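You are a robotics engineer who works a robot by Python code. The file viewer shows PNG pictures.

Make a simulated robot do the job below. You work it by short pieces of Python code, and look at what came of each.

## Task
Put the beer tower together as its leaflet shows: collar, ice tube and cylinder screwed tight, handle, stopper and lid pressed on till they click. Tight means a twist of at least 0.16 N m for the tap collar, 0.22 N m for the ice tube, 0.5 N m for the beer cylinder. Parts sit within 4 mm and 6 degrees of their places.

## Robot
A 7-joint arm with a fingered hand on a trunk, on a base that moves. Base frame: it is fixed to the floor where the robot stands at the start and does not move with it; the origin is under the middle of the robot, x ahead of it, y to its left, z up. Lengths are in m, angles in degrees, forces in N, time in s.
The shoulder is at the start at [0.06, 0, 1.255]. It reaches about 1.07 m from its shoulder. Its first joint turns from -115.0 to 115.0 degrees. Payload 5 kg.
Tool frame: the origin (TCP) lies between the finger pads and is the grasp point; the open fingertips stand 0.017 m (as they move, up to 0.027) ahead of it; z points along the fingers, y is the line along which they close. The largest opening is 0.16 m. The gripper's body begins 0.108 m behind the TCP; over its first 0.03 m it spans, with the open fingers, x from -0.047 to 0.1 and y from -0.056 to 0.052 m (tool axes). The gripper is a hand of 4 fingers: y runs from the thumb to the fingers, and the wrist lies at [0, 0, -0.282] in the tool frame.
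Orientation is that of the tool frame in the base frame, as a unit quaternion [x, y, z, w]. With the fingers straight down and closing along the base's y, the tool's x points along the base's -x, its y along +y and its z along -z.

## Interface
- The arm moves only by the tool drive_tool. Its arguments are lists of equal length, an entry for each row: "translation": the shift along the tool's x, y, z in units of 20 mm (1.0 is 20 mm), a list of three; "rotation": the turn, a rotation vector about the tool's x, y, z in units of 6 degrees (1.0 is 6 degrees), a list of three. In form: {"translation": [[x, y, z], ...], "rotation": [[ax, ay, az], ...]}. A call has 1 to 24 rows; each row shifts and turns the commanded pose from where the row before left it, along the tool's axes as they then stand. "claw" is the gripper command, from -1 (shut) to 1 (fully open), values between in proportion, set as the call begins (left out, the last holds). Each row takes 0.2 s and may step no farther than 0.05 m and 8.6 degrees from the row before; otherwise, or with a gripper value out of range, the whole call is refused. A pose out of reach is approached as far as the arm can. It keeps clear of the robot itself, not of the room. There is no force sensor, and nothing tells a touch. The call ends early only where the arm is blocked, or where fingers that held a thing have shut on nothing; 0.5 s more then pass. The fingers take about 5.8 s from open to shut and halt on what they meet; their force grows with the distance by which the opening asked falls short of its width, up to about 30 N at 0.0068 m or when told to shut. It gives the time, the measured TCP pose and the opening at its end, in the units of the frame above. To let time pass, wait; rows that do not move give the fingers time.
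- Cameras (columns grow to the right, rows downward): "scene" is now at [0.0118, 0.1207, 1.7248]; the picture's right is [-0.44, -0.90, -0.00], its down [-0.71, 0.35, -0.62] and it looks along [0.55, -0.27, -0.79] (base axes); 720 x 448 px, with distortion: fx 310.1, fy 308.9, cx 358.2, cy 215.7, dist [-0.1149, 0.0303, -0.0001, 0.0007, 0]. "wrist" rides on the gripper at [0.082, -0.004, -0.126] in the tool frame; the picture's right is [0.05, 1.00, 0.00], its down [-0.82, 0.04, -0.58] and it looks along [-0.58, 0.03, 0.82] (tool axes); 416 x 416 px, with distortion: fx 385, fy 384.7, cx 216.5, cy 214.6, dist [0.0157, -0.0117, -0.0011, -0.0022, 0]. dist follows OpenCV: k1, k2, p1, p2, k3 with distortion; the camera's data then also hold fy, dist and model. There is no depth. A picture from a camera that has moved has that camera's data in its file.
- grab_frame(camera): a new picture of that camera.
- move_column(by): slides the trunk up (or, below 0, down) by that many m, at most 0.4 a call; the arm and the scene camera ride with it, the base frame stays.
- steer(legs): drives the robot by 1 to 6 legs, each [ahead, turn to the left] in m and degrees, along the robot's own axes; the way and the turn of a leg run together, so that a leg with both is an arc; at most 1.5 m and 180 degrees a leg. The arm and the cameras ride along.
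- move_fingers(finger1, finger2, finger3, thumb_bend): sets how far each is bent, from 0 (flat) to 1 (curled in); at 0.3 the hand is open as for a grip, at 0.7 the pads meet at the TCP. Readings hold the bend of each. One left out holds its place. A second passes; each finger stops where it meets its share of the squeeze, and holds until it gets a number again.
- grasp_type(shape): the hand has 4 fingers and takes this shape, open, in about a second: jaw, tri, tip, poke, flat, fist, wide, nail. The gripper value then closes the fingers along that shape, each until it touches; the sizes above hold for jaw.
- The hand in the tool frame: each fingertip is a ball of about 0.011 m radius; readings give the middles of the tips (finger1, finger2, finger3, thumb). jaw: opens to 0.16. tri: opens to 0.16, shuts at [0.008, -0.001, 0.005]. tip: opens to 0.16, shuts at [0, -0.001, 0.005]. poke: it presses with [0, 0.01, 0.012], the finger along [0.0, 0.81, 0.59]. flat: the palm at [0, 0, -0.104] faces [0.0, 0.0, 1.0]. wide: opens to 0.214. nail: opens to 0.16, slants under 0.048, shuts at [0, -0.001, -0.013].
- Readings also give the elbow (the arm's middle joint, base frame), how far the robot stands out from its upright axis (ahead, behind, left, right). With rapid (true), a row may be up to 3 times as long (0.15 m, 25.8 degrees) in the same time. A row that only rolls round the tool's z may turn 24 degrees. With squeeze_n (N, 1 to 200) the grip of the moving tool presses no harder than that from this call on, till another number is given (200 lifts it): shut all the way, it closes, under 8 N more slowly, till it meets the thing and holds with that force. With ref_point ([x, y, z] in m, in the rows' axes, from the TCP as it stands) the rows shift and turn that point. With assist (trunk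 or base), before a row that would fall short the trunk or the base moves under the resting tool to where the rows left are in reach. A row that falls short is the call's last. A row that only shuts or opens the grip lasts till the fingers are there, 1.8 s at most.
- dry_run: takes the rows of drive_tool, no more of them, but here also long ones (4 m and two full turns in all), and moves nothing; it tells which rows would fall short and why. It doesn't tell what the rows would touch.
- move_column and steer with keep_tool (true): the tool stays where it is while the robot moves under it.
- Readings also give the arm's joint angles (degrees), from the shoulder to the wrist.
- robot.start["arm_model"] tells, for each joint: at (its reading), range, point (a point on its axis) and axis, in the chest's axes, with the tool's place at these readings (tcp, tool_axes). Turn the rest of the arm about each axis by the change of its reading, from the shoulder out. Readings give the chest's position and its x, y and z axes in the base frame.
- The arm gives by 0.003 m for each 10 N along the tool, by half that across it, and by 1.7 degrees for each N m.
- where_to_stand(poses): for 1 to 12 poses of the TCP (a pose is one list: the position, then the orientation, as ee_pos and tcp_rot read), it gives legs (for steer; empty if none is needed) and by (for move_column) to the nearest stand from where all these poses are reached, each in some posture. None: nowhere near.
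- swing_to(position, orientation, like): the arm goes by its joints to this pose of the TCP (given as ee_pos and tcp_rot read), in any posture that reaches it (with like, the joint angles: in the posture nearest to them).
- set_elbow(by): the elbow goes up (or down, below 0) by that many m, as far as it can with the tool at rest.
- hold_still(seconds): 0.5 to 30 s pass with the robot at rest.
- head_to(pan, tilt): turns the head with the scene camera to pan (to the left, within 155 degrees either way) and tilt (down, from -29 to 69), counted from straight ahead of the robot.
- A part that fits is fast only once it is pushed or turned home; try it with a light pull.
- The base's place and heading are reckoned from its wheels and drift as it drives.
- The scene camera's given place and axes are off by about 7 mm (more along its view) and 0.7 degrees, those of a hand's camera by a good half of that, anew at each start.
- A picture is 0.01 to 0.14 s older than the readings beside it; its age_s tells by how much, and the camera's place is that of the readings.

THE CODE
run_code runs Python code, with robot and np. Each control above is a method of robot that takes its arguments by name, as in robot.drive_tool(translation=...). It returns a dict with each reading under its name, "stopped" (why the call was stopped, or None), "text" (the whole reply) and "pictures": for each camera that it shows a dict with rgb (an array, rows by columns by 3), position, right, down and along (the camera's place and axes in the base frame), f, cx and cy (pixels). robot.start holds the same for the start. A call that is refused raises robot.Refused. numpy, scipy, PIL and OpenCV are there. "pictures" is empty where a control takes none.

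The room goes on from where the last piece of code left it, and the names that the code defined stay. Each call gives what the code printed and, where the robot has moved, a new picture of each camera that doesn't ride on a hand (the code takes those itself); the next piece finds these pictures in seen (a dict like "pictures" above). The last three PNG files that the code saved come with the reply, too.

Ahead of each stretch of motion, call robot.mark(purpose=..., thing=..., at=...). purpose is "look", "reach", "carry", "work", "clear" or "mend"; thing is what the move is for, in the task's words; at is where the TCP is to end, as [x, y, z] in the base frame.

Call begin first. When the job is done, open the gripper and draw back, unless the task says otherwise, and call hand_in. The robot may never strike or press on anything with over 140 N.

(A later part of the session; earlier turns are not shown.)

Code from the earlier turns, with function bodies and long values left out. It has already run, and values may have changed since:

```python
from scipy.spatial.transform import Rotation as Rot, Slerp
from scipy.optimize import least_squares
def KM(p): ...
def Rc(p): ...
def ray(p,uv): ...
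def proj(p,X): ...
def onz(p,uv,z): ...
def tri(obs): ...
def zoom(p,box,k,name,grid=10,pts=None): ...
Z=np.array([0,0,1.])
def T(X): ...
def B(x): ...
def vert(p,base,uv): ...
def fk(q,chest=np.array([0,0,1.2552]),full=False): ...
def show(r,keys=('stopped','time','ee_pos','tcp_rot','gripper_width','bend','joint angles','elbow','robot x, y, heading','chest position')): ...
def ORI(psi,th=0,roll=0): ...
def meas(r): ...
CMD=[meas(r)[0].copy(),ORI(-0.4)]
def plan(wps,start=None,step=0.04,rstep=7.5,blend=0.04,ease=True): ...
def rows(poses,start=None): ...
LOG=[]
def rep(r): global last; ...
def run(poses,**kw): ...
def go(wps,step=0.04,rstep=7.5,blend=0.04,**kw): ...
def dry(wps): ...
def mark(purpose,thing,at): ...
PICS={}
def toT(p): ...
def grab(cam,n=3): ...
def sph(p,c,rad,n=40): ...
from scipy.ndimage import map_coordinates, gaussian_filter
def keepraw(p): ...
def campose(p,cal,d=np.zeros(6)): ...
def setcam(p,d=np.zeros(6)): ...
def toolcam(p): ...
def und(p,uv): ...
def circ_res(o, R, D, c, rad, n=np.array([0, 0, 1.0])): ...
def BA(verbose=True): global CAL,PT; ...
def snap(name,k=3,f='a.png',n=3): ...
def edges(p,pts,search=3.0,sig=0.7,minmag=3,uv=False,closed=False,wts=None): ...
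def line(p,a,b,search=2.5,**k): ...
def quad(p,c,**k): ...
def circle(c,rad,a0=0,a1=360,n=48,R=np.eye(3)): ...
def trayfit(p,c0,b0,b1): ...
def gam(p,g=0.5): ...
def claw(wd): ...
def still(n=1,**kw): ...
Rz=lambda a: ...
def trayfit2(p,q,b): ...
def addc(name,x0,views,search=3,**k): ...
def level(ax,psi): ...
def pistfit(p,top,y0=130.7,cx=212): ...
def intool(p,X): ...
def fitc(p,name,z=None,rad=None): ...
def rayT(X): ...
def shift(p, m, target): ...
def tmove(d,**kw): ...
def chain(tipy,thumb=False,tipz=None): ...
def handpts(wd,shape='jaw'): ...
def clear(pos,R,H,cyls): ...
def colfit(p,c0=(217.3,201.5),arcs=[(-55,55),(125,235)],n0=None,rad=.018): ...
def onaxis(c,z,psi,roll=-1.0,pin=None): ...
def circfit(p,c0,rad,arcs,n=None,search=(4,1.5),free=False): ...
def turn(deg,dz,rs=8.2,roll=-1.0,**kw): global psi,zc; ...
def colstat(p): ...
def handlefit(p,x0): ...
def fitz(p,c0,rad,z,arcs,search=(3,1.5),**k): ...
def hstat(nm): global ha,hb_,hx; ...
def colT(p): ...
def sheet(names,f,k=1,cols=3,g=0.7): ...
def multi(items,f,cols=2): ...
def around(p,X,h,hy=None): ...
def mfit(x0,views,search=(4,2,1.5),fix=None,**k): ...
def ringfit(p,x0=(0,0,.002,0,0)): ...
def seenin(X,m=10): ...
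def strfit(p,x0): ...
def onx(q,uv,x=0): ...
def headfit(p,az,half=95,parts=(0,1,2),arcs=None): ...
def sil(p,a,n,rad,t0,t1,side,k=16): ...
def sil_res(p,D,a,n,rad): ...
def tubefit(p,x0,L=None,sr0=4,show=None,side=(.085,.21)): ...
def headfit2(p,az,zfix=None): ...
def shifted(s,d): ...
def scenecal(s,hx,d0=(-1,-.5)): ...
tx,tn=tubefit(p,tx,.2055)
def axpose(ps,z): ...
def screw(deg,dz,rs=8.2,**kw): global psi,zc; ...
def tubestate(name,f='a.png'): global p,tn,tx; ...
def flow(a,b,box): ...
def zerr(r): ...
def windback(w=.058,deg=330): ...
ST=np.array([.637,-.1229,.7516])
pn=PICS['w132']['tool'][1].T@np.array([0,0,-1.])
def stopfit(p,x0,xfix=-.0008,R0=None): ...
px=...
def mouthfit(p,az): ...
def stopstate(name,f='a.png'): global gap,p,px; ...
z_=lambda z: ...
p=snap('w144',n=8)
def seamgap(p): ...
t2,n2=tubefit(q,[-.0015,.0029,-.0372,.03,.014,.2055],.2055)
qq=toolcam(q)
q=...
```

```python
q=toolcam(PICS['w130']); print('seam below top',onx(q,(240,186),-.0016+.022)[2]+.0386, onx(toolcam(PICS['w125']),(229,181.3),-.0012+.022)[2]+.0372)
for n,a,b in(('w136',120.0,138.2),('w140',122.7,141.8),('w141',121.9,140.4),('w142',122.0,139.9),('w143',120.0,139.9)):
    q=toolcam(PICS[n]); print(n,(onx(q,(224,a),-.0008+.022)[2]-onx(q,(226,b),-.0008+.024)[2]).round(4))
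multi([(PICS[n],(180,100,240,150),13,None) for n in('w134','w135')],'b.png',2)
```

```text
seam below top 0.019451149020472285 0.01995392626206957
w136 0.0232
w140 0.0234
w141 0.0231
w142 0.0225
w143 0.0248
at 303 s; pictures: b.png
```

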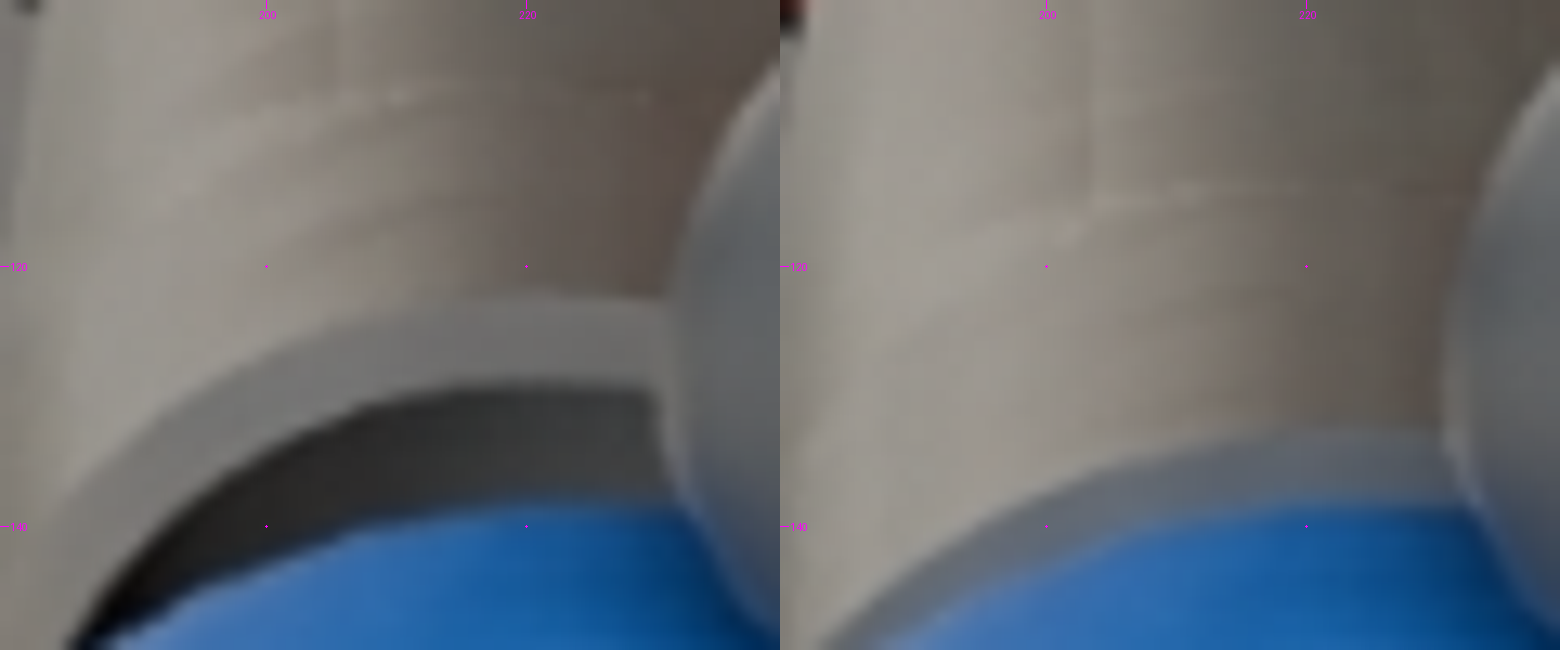

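```python
def seam2(p):
    q=toolcam(p); top=px; Rr=Rot.align_vectors([pn],[Z])[0].as_matrix(); g=gaussian_filter(p['rgb'].astype(float).mean(2),.5)
    ds=np.arange(.022,.05,.0001); v=[]
    for d in ds:
        uv=proj(q,circle(top+d*pn,.022,-28,4,40,Rr)); v.append(map_coordinates(g,[uv[:,1],uv[:,0]],order=1).mean())
    v=np.array(v); hp=gaussian_filter(v,3)-gaussian_filter(v,20); i=20+np.argmax(hp[20:-20]); x=np.array([.01])
    for sr in(3,1.5):
        D=und(q,edges(q,circle(top+x[0]*pn,.024,-28,2,14,Rr),sr)); x=least_squares(lambda y:circ_res(q['position'],Rc(q),D,top+y[0]*pn,.024,pn),x,x_scale=1e-3).x
    return round((ds[i]-x[0])*1e3,1)
for n in(135,136,137,138,139,140,141,142,143):
    px=stopfit(PICS['w%d'%n],px); print(n,seam2(PICS['w%d'%n]))
NP=[146]
def ss():
    stopstate('w%d'%NP[0]); print('  -> w%d'%NP[0],'cmd z',CMD[0][2].round(4),'seam',seam2(p)); NP[0]+=1
mark('mend','stopper',z_(1.206)[0])
r=go([z_(1.232)],step=.01); stopstate('w146'); NP[0]+=1
CMD_=CMD[0][:2]-np.array([.0008,0.0])
for z in(1.2125,1.2095,1.2075,1.2055):
    r=go([(np.r_[CMD_,z],CMD[1])],step=.006); ss()
```

```text
stopper [-0.0008  0.0025  0.0006  0.0235] 0.22
135 31.0
stopper [-0.0008  0.0024  0.0003  0.0233] 0.11
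136 23.0
stopper [-0.0008  0.0029 -0.001   0.0232] 0.24
137 23.3
stopper [-0.0008  0.0032 -0.0015  0.0233] 0.24
138 23.1
stopper [-0.0008  0.0036 -0.0021  0.0235] 0.21
139 23.2
stopper [-0.0008  0.0037 -0.0022  0.0235] 0.18
140 23.3
stopper [-0.0008  0.0037 -0.0017  0.0232] 0.25
141 22.9
stopper [-0.0008  0.0037 -0.0013  0.0231] 0.28
142 22.8
stopper [-0.0008  0.0038 -0.0007  0.0233] 0.34
143 24.9
t 304.2 stop None pos [0.6353 0.0811 1.2318] err mm [-0.  -0.  -0.2] rot err [-0.08 -0.15 -0.23] w 0.0287 q [24.7, 8.3, 34.0, 106.5, -25.9, 78.8, -127.2] elbow [0.2651 0.0092 1.6341] chest z 1.2548
stopper [-0.0008  0.0038 -0.0007  0.0233] 0.34
head [0.6344 0.0845 0.961 ] 0.14 91
stopper-mouth [ 0.0006 -0.0006  0.0388] z 1.2343 pic err [ 0.6 -0.9  1.5]
t 305.6 stop None pos [0.6348 0.0822 1.2121] err mm [ 0.3  1.1 -0.4] rot err [-0.02  0.   -0.11] w 0.0283 q [24.4, 9.3, 33.8, 108.5, -25.4, 75.4, -125.4] elbow [0.2729 0.0083 1.6305] chest z 1.2547
stopper [-0.0008  0.0038 -0.0007  0.0233] 0.38
head [0.6342 0.0843 0.9606] 0.11 98
stopper-mouth [-0.0002 -0.0001  0.0179] z 1.213 pic err [ 0.4 -0.6 -0.4]
  -> w147 cmd z 1.2125 seam 27.0
t 306.3 stop None pos [0.6339 0.0813 1.2088] err mm [-0.6  0.2 -0.7] rot err [-0.02  0.   -0.11] w 0.0285 q [24.4, 9.5, 33.8, 108.8, -25.3, 74.9, -125.2] elbow [0.2746 0.0068 1.63  ] chest z 1.2548
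stopper [-0.0008  0.0037 -0.0007  0.0233] 0.33
head [0.6335 0.0845 0.9606] 0.12 97
stopper-mouth [ 0.     -0.0005  0.0151] z 1.2101 pic err [-0.1 -0.8 -0.1]
  -> w148 cmd z 1.2095 seam 25.0
t 306.9 stop None pos [0.6343 0.0827 1.2075] err mm [-0.2  1.6  0. ] rot err [-0.02  0.   -0.23] w 0.0281 q [24.3, 9.6, 33.8, 108.9, -25.3, 74.7, -125.0] elbow [0.2739 0.0027 1.6265] chest z 1.2547
stopper [-0.0008  0.0038 -0.0005  0.0233] 0.31
head [0.6335 0.0855 0.9602] 0.13 97
stopper-mouth [0.0002 0.0001 0.0133] z 1.2079 pic err [ 0.   0.8 -0.1]
  -> w149 cmd z 1.2075 seam 23.6
t 307.7 stop None pos [0.6338 0.0821 1.2059] err mm [-0.7  1.   0.4] rot err [ 0.03 -0.1  -0.12] w 0.0281 q [24.4, 9.8, 33.8, 109.0, -25.1, 74.3, -125.0] elbow [0.2739 0.0027 1.6265] chest z 1.2545
stopper [-0.0008  0.0038 -0.0009  0.0232] 0.26
head [0.6329 0.0853 0.9592] 0.1 96
stopper-mouth [ 0.0007 -0.0002  0.0122] z 1.2058 pic err [-0.1  0.3 -0.6]
  -> w150 cmd z 1.2055 seam 22.5
at 308 s; pictures: scene, a.png
```

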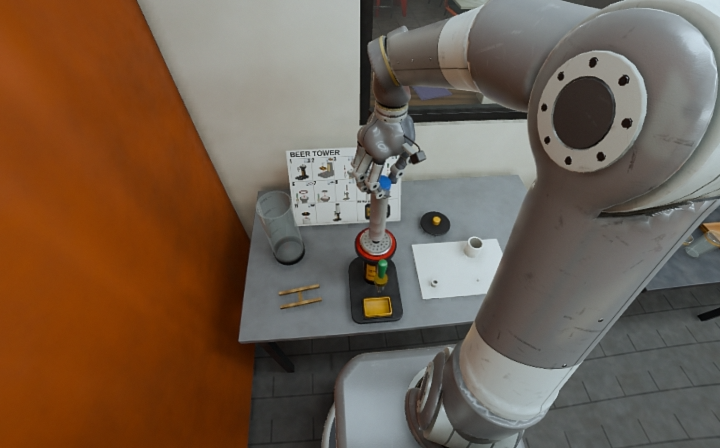

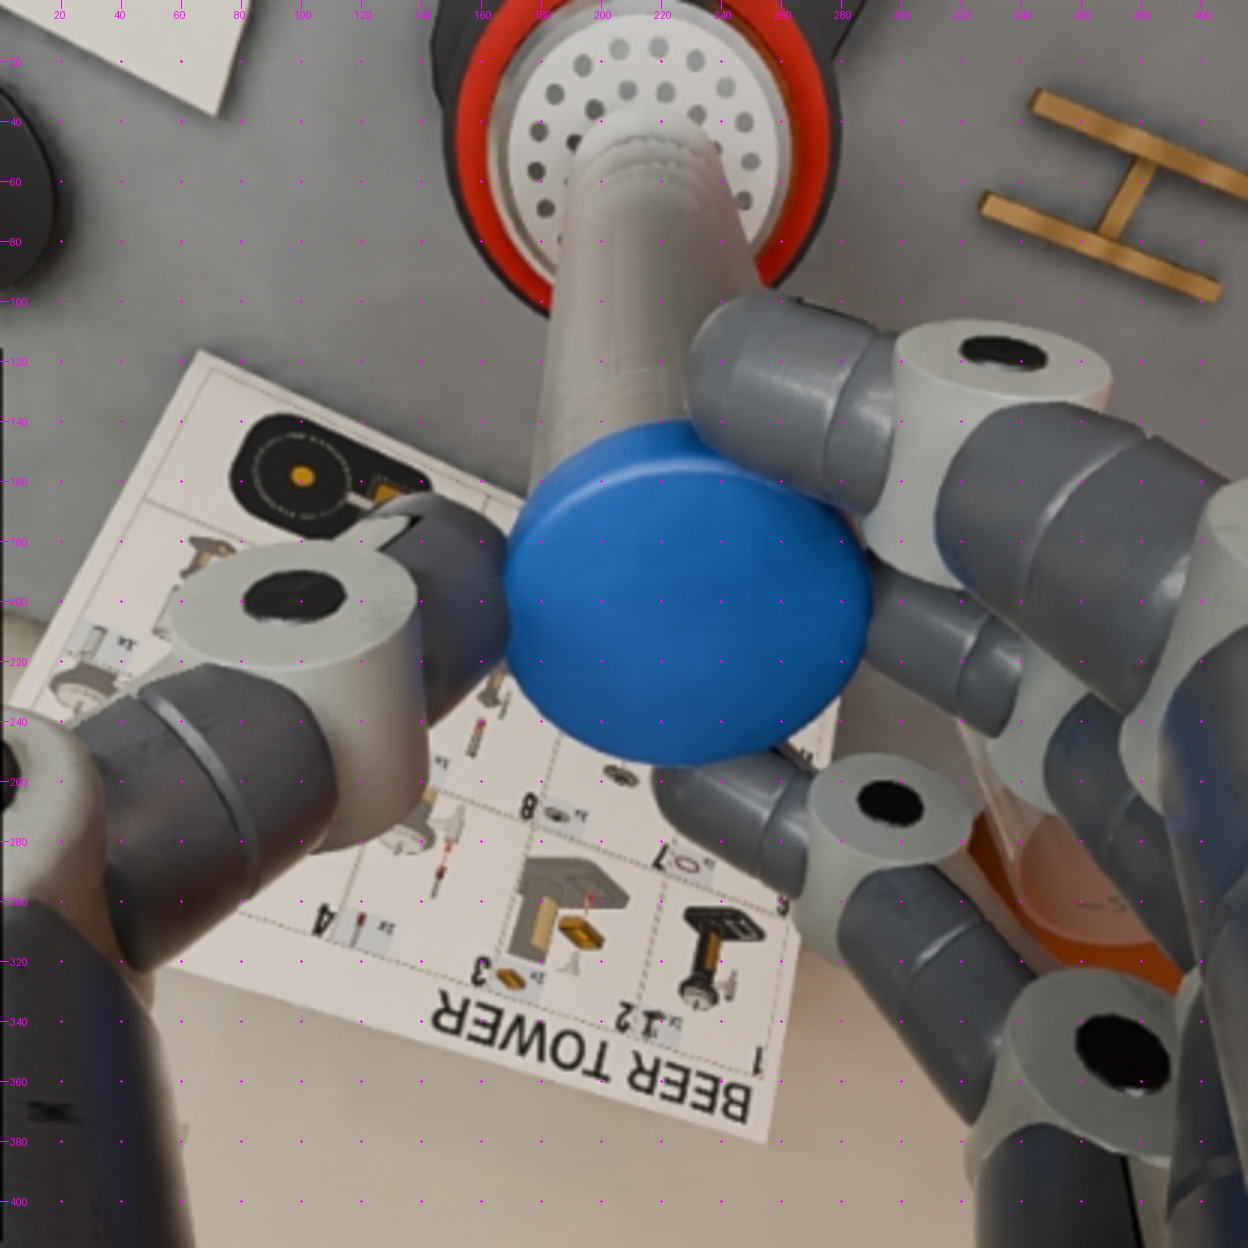

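```python
mark('work','stopper',z_(1.202)[0])
for z in(1.1915,1.187,1.183):
    r=go([z_(z)],step=.004,squeeze_n=40,claw=-1); ss()
    if px[2]<-.0042 or r['stopped'] or seam2(p)<21.3: break
```

```text
t 308.9 stop None pos [0.6347 0.0825 1.2036] err mm [ 0.2  1.4 12.1] rot err [ 0.17 -0.41 -0.01] w 0.0288 q [24.2, 10.0, 33.7, 109.2, -24.9, 73.3, -124.6] elbow [0.2755 0.0066 1.6317] chest z 1.2554
stopper [-0.0008  0.004  -0.002   0.0235] 0.2
head [0.6336 0.0845 0.9606] 0.13 91
stopper-mouth [0.0003 0.0003 0.0111] z 1.2063 pic err [ 0.3 -0.2 12.7]
  -> w151 cmd z 1.1915 seam 23.1
t 309.6 stop None pos [0.6358 0.0811 1.2023] err mm [ 1.3  0.  15.3] rot err [ 0.06 -0.72 -0.12] w 0.0295 q [24.2, 10.1, 33.7, 109.4, -24.9, 72.9, -124.4] elbow [0.2755 0.0066 1.6317] chest z 1.2553
stopper [-0.0008  0.004  -0.0028  0.0235] 0.18
head [0.6333 0.0843 0.9596] 0.13 91
stopper-mouth [0.0007 0.0002 0.0113] z 1.2054 pic err [ 0.5 -0.5 15.5]
  -> w152 cmd z 1.187 seam 23.5
t 310.2 stop None pos [0.6346 0.0814 1.2024] err mm [ 0.1  0.3 19.4] rot err [ 0.05 -0.97 -0.13] w 0.031 q [24.2, 10.0, 33.7, 109.6, -24.8, 72.5, -124.2] elbow [0.274  0.0088 1.6293] chest z 1.2565
stopper [-0.0008  0.0042 -0.0037  0.0234] 0.16
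head [0.6342 0.0848 0.9595] 0.13 89
stopper-mouth [0.0004 0.0003 0.0114] z 1.2055 pic err [ 1.2  0.  18.7]
  -> w153 cmd z 1.183 seam 23.8
at 310 s; pictures: scene, a.png
```

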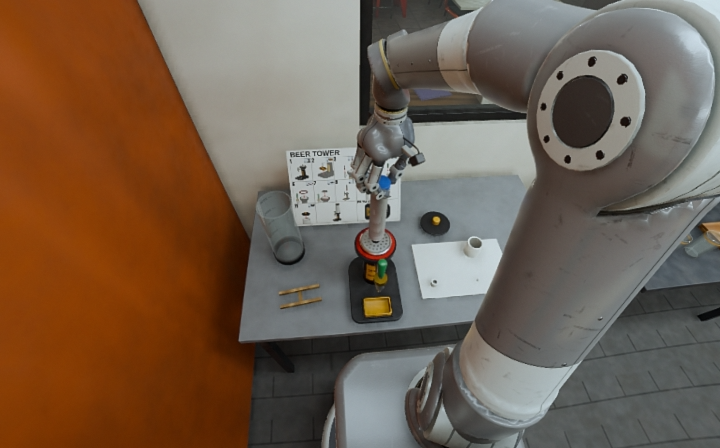

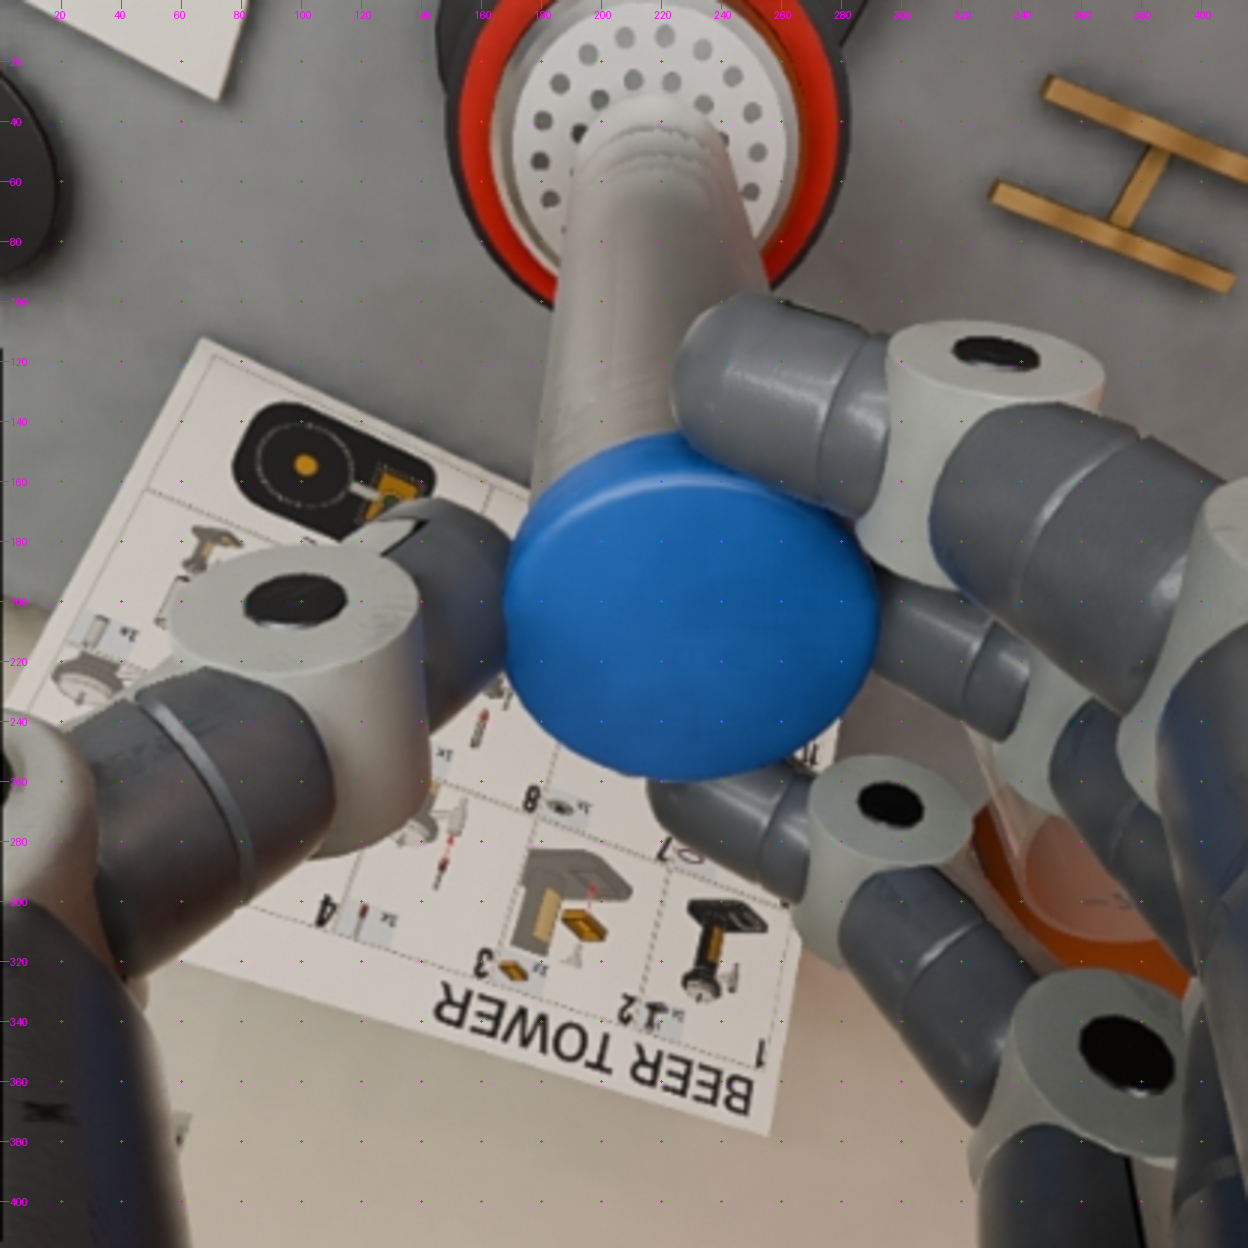

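```python
r=go([z_(1.2037)],step=.007); ss()
zf=1.2066+px[2]; print('zero',zf)
r=run([z_(zf+.0012),z_(zf+.0024)]+[z_(zf+.0024)]*8); ss()
```

```text
t 311.2 stop None pos [0.6337 0.081  1.2048] err mm [-0.8 -0.1  1.1] rot err [ 0.08 -0.2  -0.12] w 0.0306 q [24.2, 9.7, 33.6, 109.3, -24.9, 73.9, -125.0] elbow [0.2725 0.0068 1.6288] chest z 1.2528
stopper [-0.0008  0.0045 -0.0024  0.0233] 0.3
head [0.634  0.0827 0.9615] 0.09 96
stopper-mouth [0.0003 0.0011 0.0115] z 1.2075 pic err [ 0.9 -1.6  1.2]
  -> w154 cmd z 1.2037 seam 22.8
zero 1.2041832112707196
t 313.3 stop None pos [0.6338 0.0809 1.2051] err mm [-0.7 -0.2 -1.5] rot err [ 0.08 -0.2  -0.12] w 0.0301 q [24.2, 9.7, 33.5, 109.3, -24.8, 73.9, -125.1] elbow [0.275  0.0046 1.6322] chest z 1.2561
stopper [-0.0008  0.0046 -0.0021  0.0233] 0.3
head [0.634  0.0826 0.9615] 0.1 96
stopper-mouth [0.0002 0.001  0.0115] z 1.2074 pic err [ 0.9 -1.9 -1.4]
  -> w155 cmd z 1.2066 seam 16.5
at 313 s; pictures: scene, a.png
```

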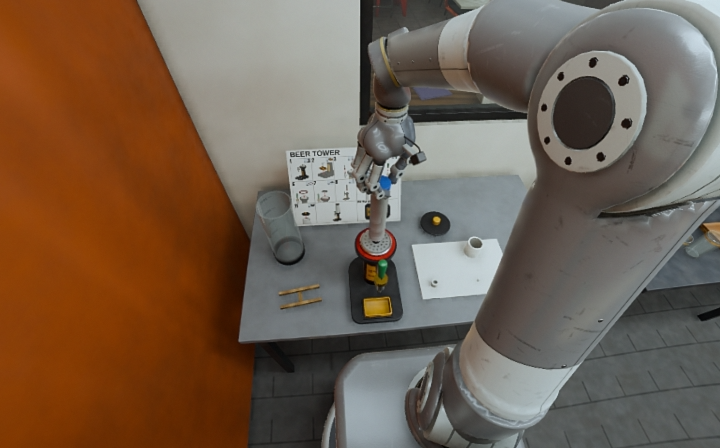

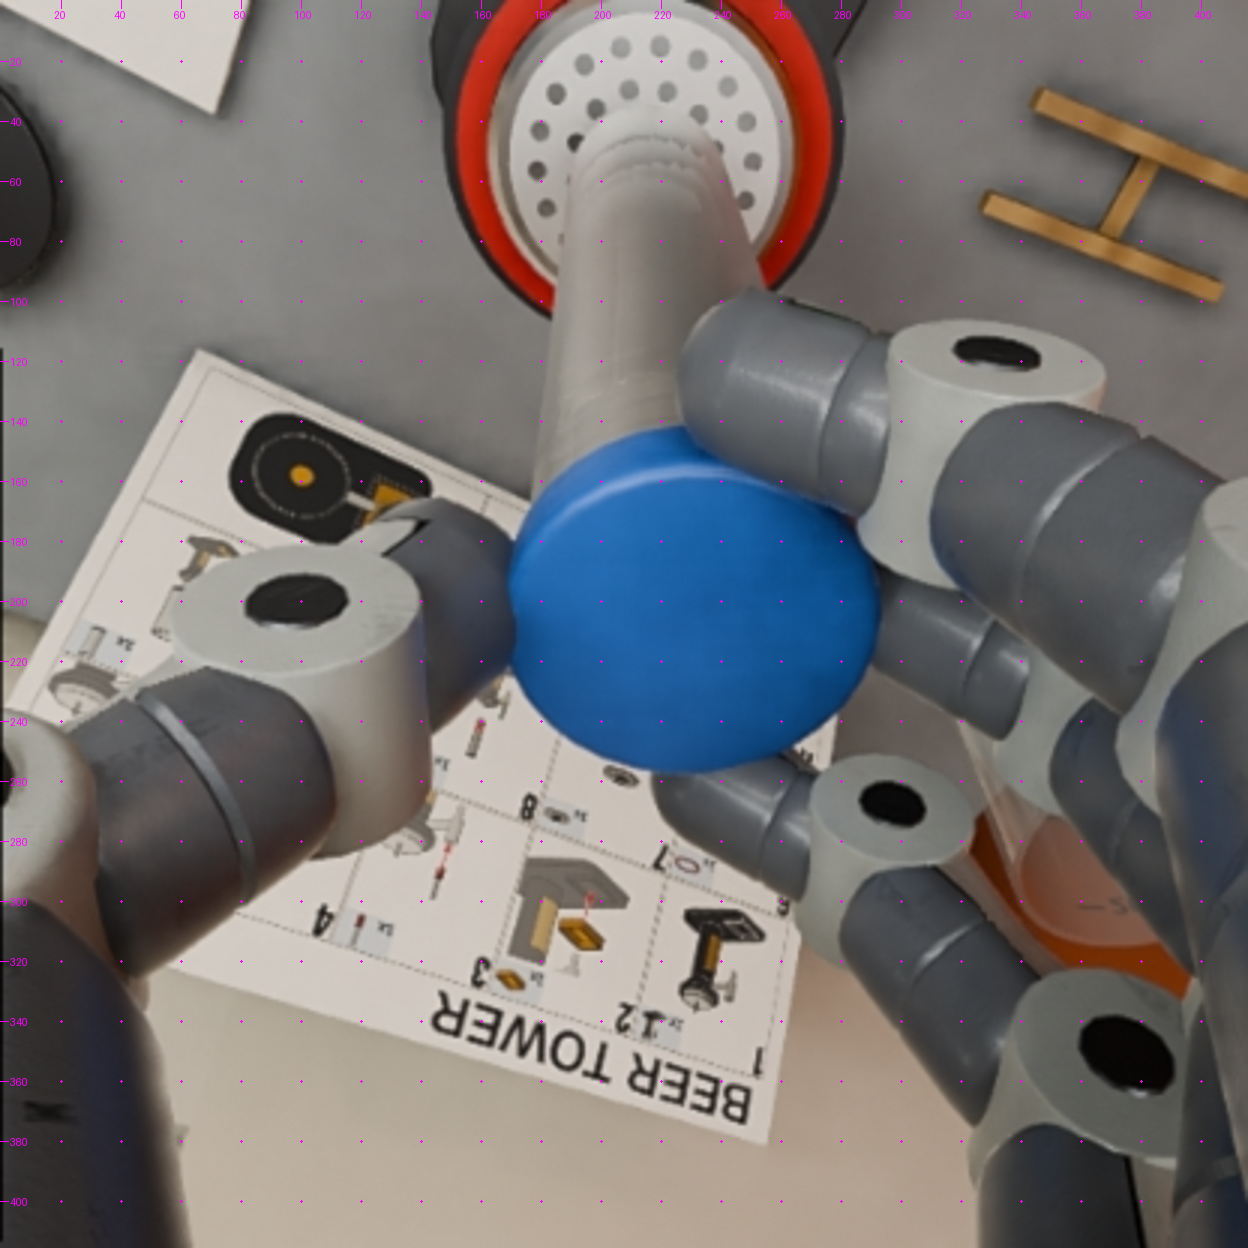

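```python
r=go([(CMD[0]+CMD[1]@np.array([0,-.0012,0]),CMD[1])],step=.0005); ss()
print(flow(PICS['w155'],p,(315,20,415,110)),flow(PICS['w155'],p,(55,20,90,50)),flow(PICS['w155'],p,(185,140,230,175)))
multi([(PICS[n],(165,100,245,170),10,None) for n in('w150','w154','w155','w156')],'b.png',2)
```

```text
t 314.0 stop None pos [0.6339 0.0807 1.2051] err mm [-1.1  0.7 -1.5] rot err [ 0.13 -0.05 -0.12] w 0.03 q [24.2, 9.8, 33.5, 109.2, -24.9, 74.0, -125.1] elbow [0.2741 0.0075 1.6319] chest z 1.256
stopper [-0.0008  0.0047 -0.0021  0.0233] 0.26
head [0.634  0.0826 0.9614] 0.1 96
stopper-mouth [0.0003 0.001  0.0115] z 1.2074 pic err [ 0.6 -0.9 -1.3]
  -> w156 cmd z 1.2066 seam 22.7
[-0.17  0.1 ] [-0.08  0.21] [ 0.13 -0.08]
at 314 s; pictures: scene, a.png, b.png
```

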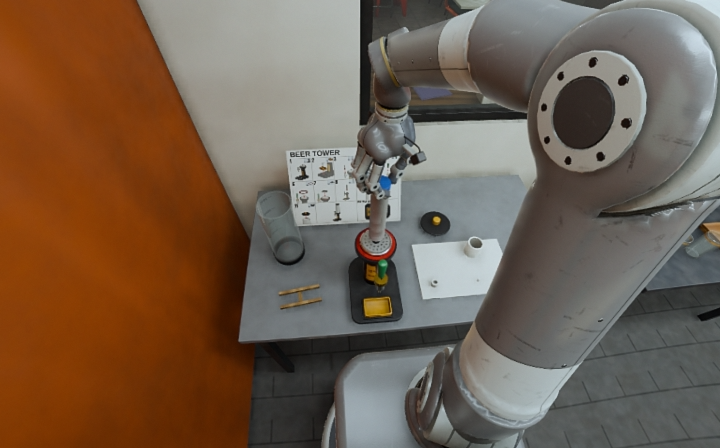

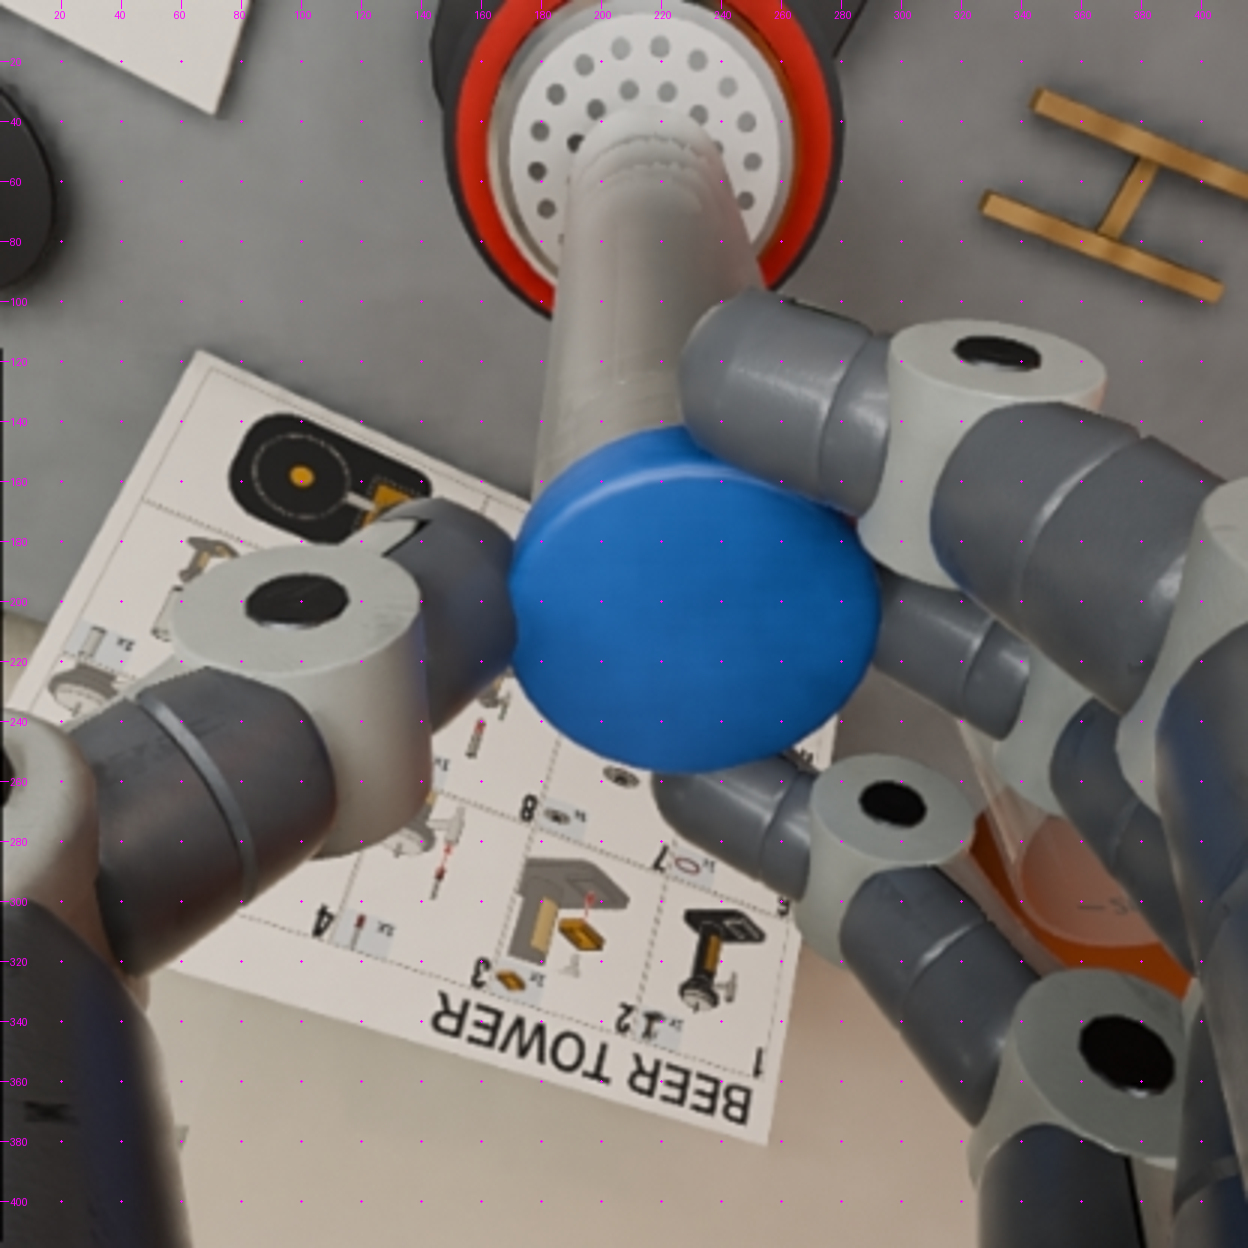

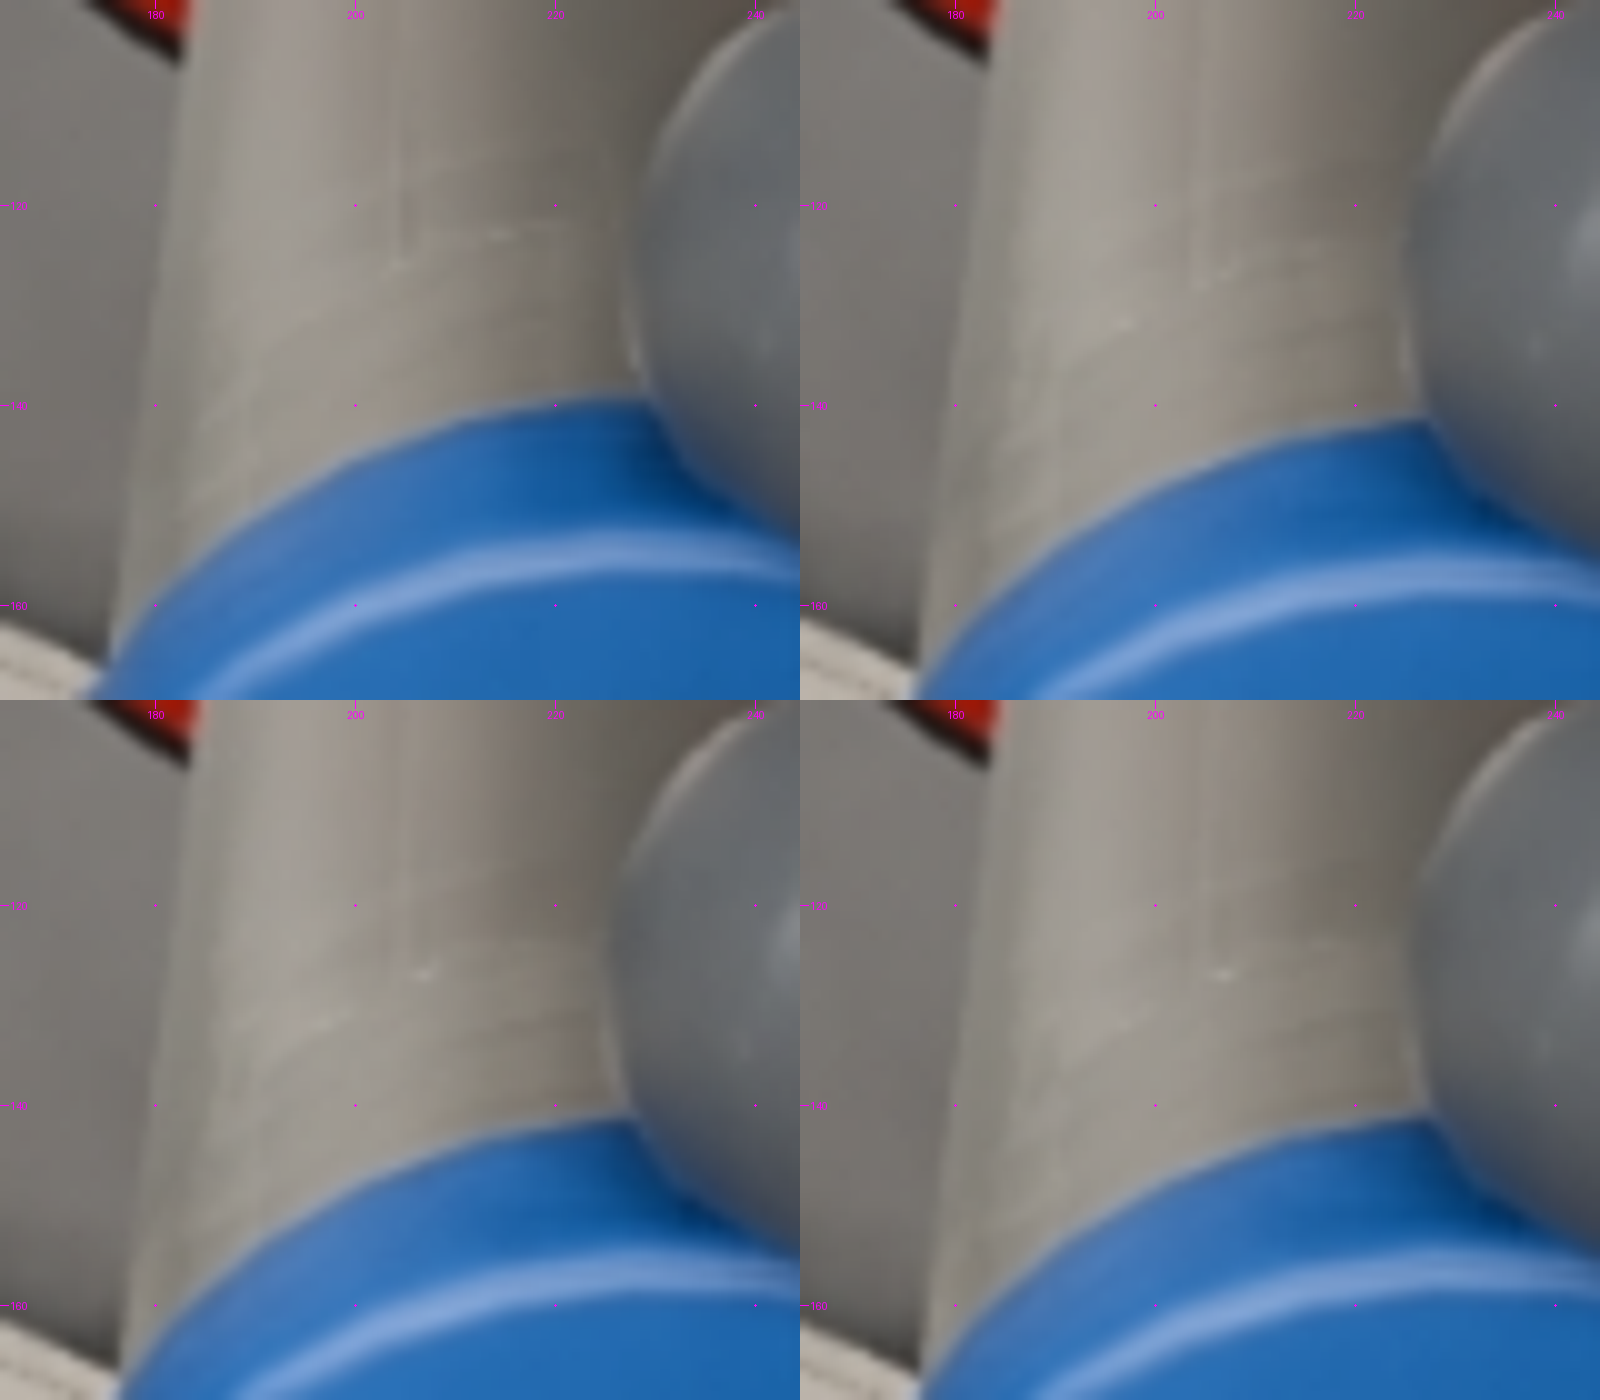

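```python
mark('clear','stopper',z_(1.26)[0])
r=go([z_(1.2035)],step=.003)
r=still(1,claw=claw(.075)); print(r['fingertips'])
ss()
L=['w20','w21','w22','w23','w24','w33','w39','w112','w2']
for n in L: d=PICS[n]['position']-ST; print(n,np.degrees(np.arcsin(d[2]/np.linalg.norm(d))).round(),np.linalg.norm(d).round(2))
multi([(gam(PICS[n],.7),around(PICS[n],ST,70,60),4,None) for n in L],'b.png',3)
```

```text
t 314.6 stop None pos [0.6339 0.0807 1.2049] err mm [-1.1  0.7  1.4] rot err [ 0.08 -0.21 -0.  ] w 0.0301 q [24.2, 9.9, 33.5, 109.2, -24.9, 73.8, -125.0] elbow [0.2737 0.0072 1.63  ] chest z 1.2548
t 316.3 stop None pos [0.6351 0.0805 1.2027] err mm [ 0.1  0.5 -0.8] rot err [-0.17  0.06 -0.11] w 0.0753 q [24.1, 9.9, 33.5, 109.3, -25.2, 73.8, -124.7] elbow [0.2737 0.0072 1.63  ] chest z 1.2547
[[0.03, 0.0478, 0.0063], [0.0006, 0.0489, 0.0057], [-0.0296, 0.0492, 0.0072], [-0.0001, -0.0503, 0.0046]]
stopper [-0.0008  0.0052 -0.0041  0.0237] 0.1
head [0.6339 0.0851 0.9603] 0.12 100
stopper-mouth [-0.0002 -0.0003  0.0122] z 1.207 pic err [ 0.1 -0.1 -0.8]
  -> w157 cmd z 1.2035 seam 22.2
w20 61.0 0.25
w21 62.0 0.21
w22 59.0 0.18
w23 59.0 0.19
w24 64.0 0.22
w33 78.0 0.4
w39 50.0 0.26
w112 57.0 0.47
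w2 66.0 0.45
at 316 s; pictures: scene, a.png, b.png
```

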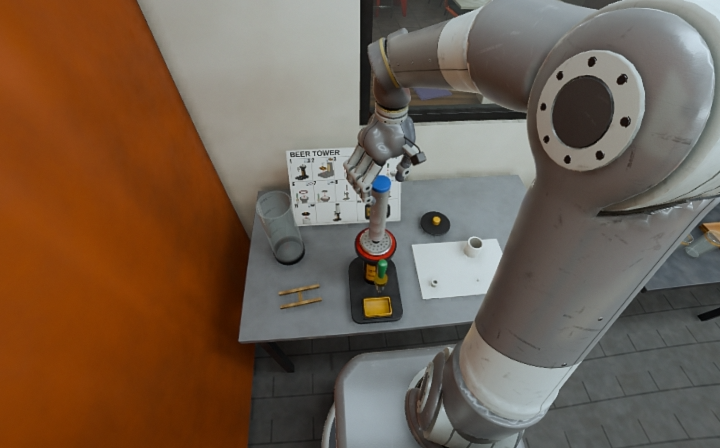

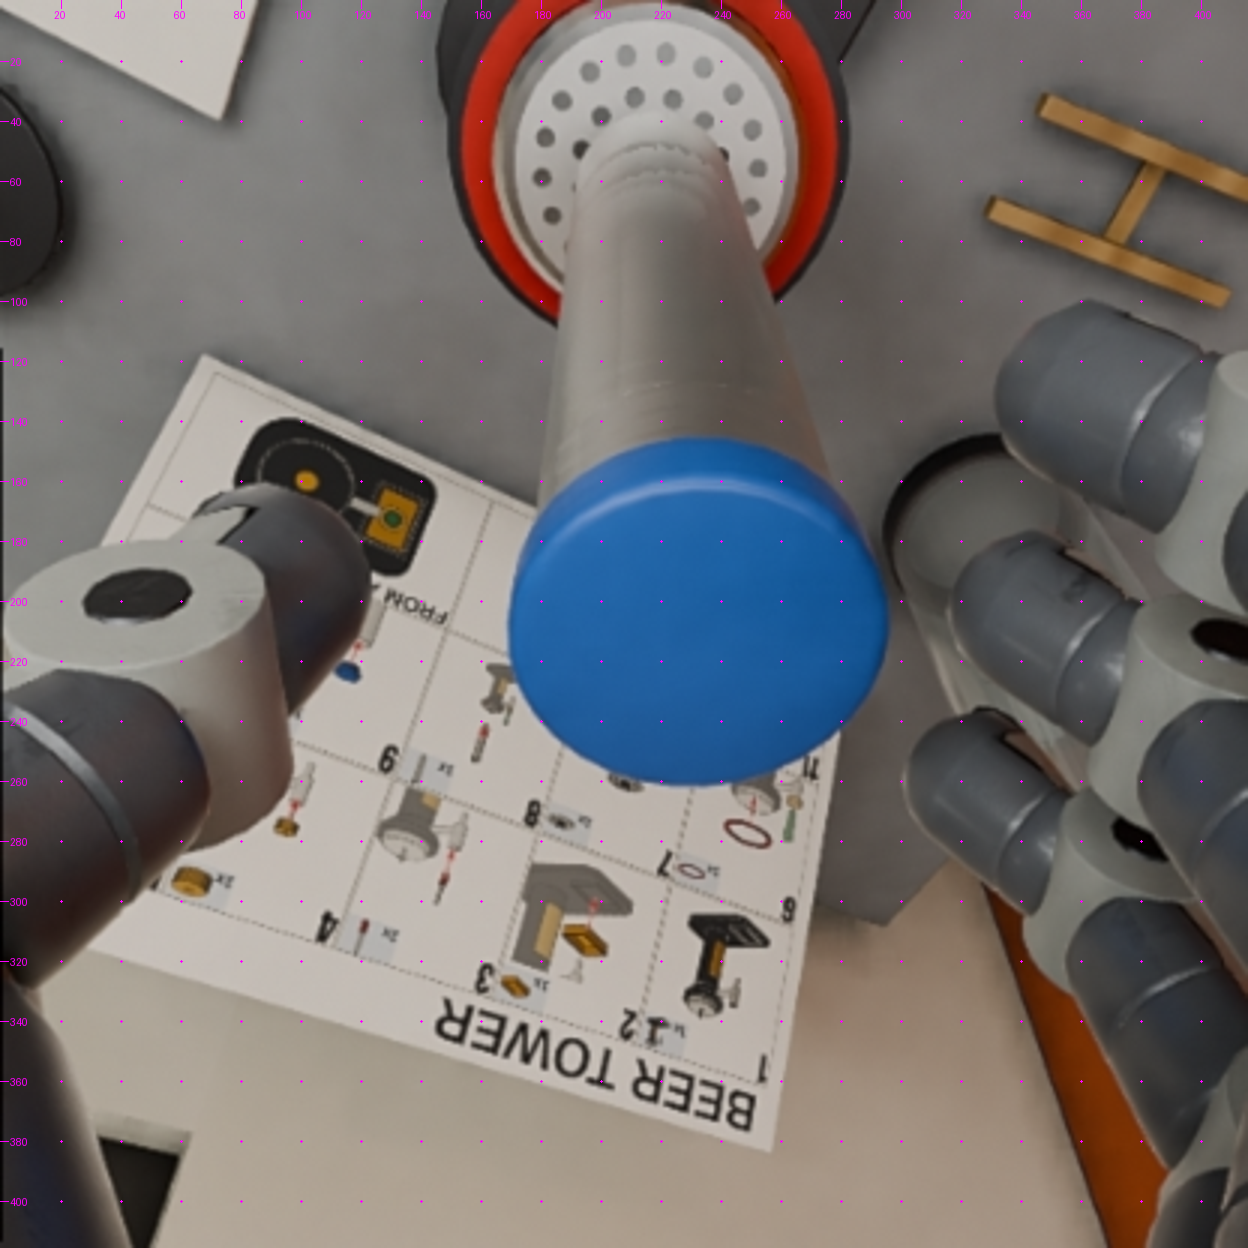

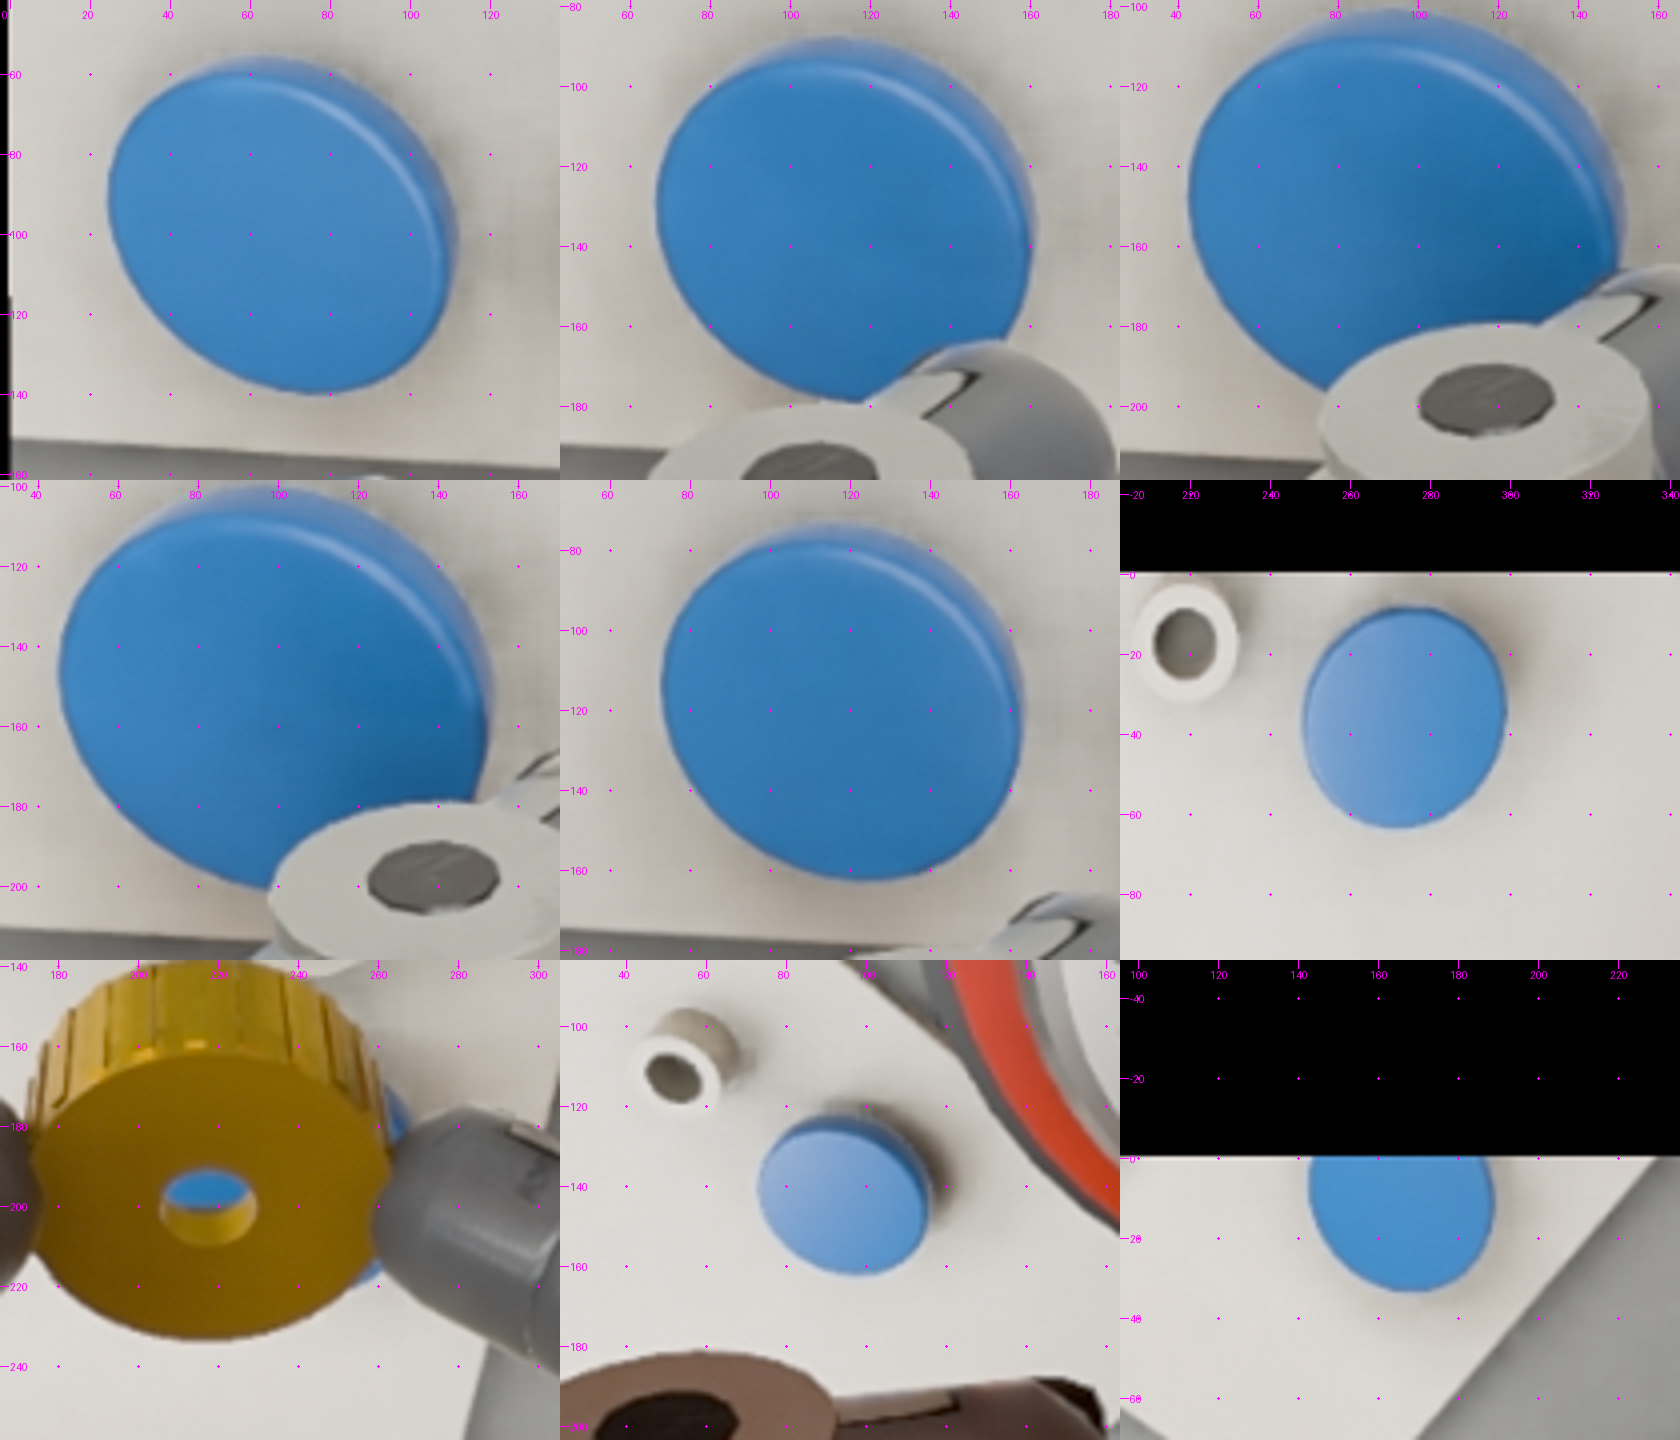

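```python
p=snap('w158',n=8); q=toolcam(p); nn=p['tool'][1].T@np.array([0,0,-1.]); Rr=Rot.align_vectors([nn],[Z])[0].as_matrix()
top=np.array([-.0008,.0052,-.0041])
e=np.vstack([edges(q,circle(top,.0237,80,280,60,Rr),2),edges(q,circle(top+.01*nn,.024,-70,70,45,Rr),2.5)]); D=und(q,e)@Rc(q).T; D/=np.linalg.norm(D,axis=1)[:,None]
DS=und(q,np.vstack([edges(q,sil(q,top,nn,.022,.025,.2,sd,30),2.5,minmag=2) for sd in(1,-1)]))
ts=np.linspace(.11,.19,400)
def res(y,f,fb):
    n=Rot.from_rotvec([y[5],y[6],0]).as_matrix()@nn
    X=q['position']+D[:,None,:]*ts[None,:,None]-y[:3]; h=X@n; rr=np.linalg.norm(X-h[...,None]*n,axis=2)
    ff=np.where(h<y[4]/2,f,fb); a=rr-(y[3]-ff); b=np.abs(h-y[4]/2)-(y[4]/2-ff)
    sd=np.hypot(np.maximum(a,0),np.maximum(b,0))+np.minimum(np.maximum(a,b),0)-ff
    return np.r_[sd.min(1)/.148*385,sil_res(q,DS,y[:3],n,.022),y[5:7]/.003]
g_=gaussian_filter(p['rgb'].astype(float).mean(2),.5)
for f,fb in((.002,0),(.002,.002),(.003,0),(.003,.003)):
    so=least_squares(res,np.r_[top-.0007*nn,.024,.011,0,0],args=(f,fb),x_scale=1e-3,loss='soft_l1',f_scale=.4,diff_step=None); y=so.x
    ds=np.arange(.024,.042,.0001); v=np.array([map_coordinates(g_,proj(q,circle(y[:3]+d*nn,.022,-35,35,60,Rr)).T[::-1],order=1).mean() for d in ds]); hp=gaussian_filter(v,3)-gaussian_filter(v,20)
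    print(f,fb,y[:5].round(5),'cost',so.cost.round(2),'top to mouth',(ds[20+np.argmax(hp[20:-20])]-.02).round(4))
zoom(gam(p,1.2),(165,115,300,270),8,'b.png',0)
CT=np.array([.7626,.3846,1.005])
multi([(gam(PICS[n],.8),around(PICS[n],CT,70,60),5,circle(CT,.055,n=24)) for n in('w116','w123','w122','w135')],'a.png',2)
```

```text
0.002 0 [-0.0011  0.0052 -0.0051  0.0237  0.011 ] cost 7.52 top to mouth 0.0125
0.002 0.002 [-0.001   0.0052 -0.0052  0.0237  0.0124] cost 7.42 top to mouth 0.0123
0.003 0 [-0.0011  0.0052 -0.0058  0.0238  0.0115] cost 7.87 top to mouth 0.013
0.003 0.003 [-0.001   0.0052 -0.0059  0.0238  0.0136] cost 7.76 top to mouth 0.0128
at 316 s; pictures: b.png, a.png
```

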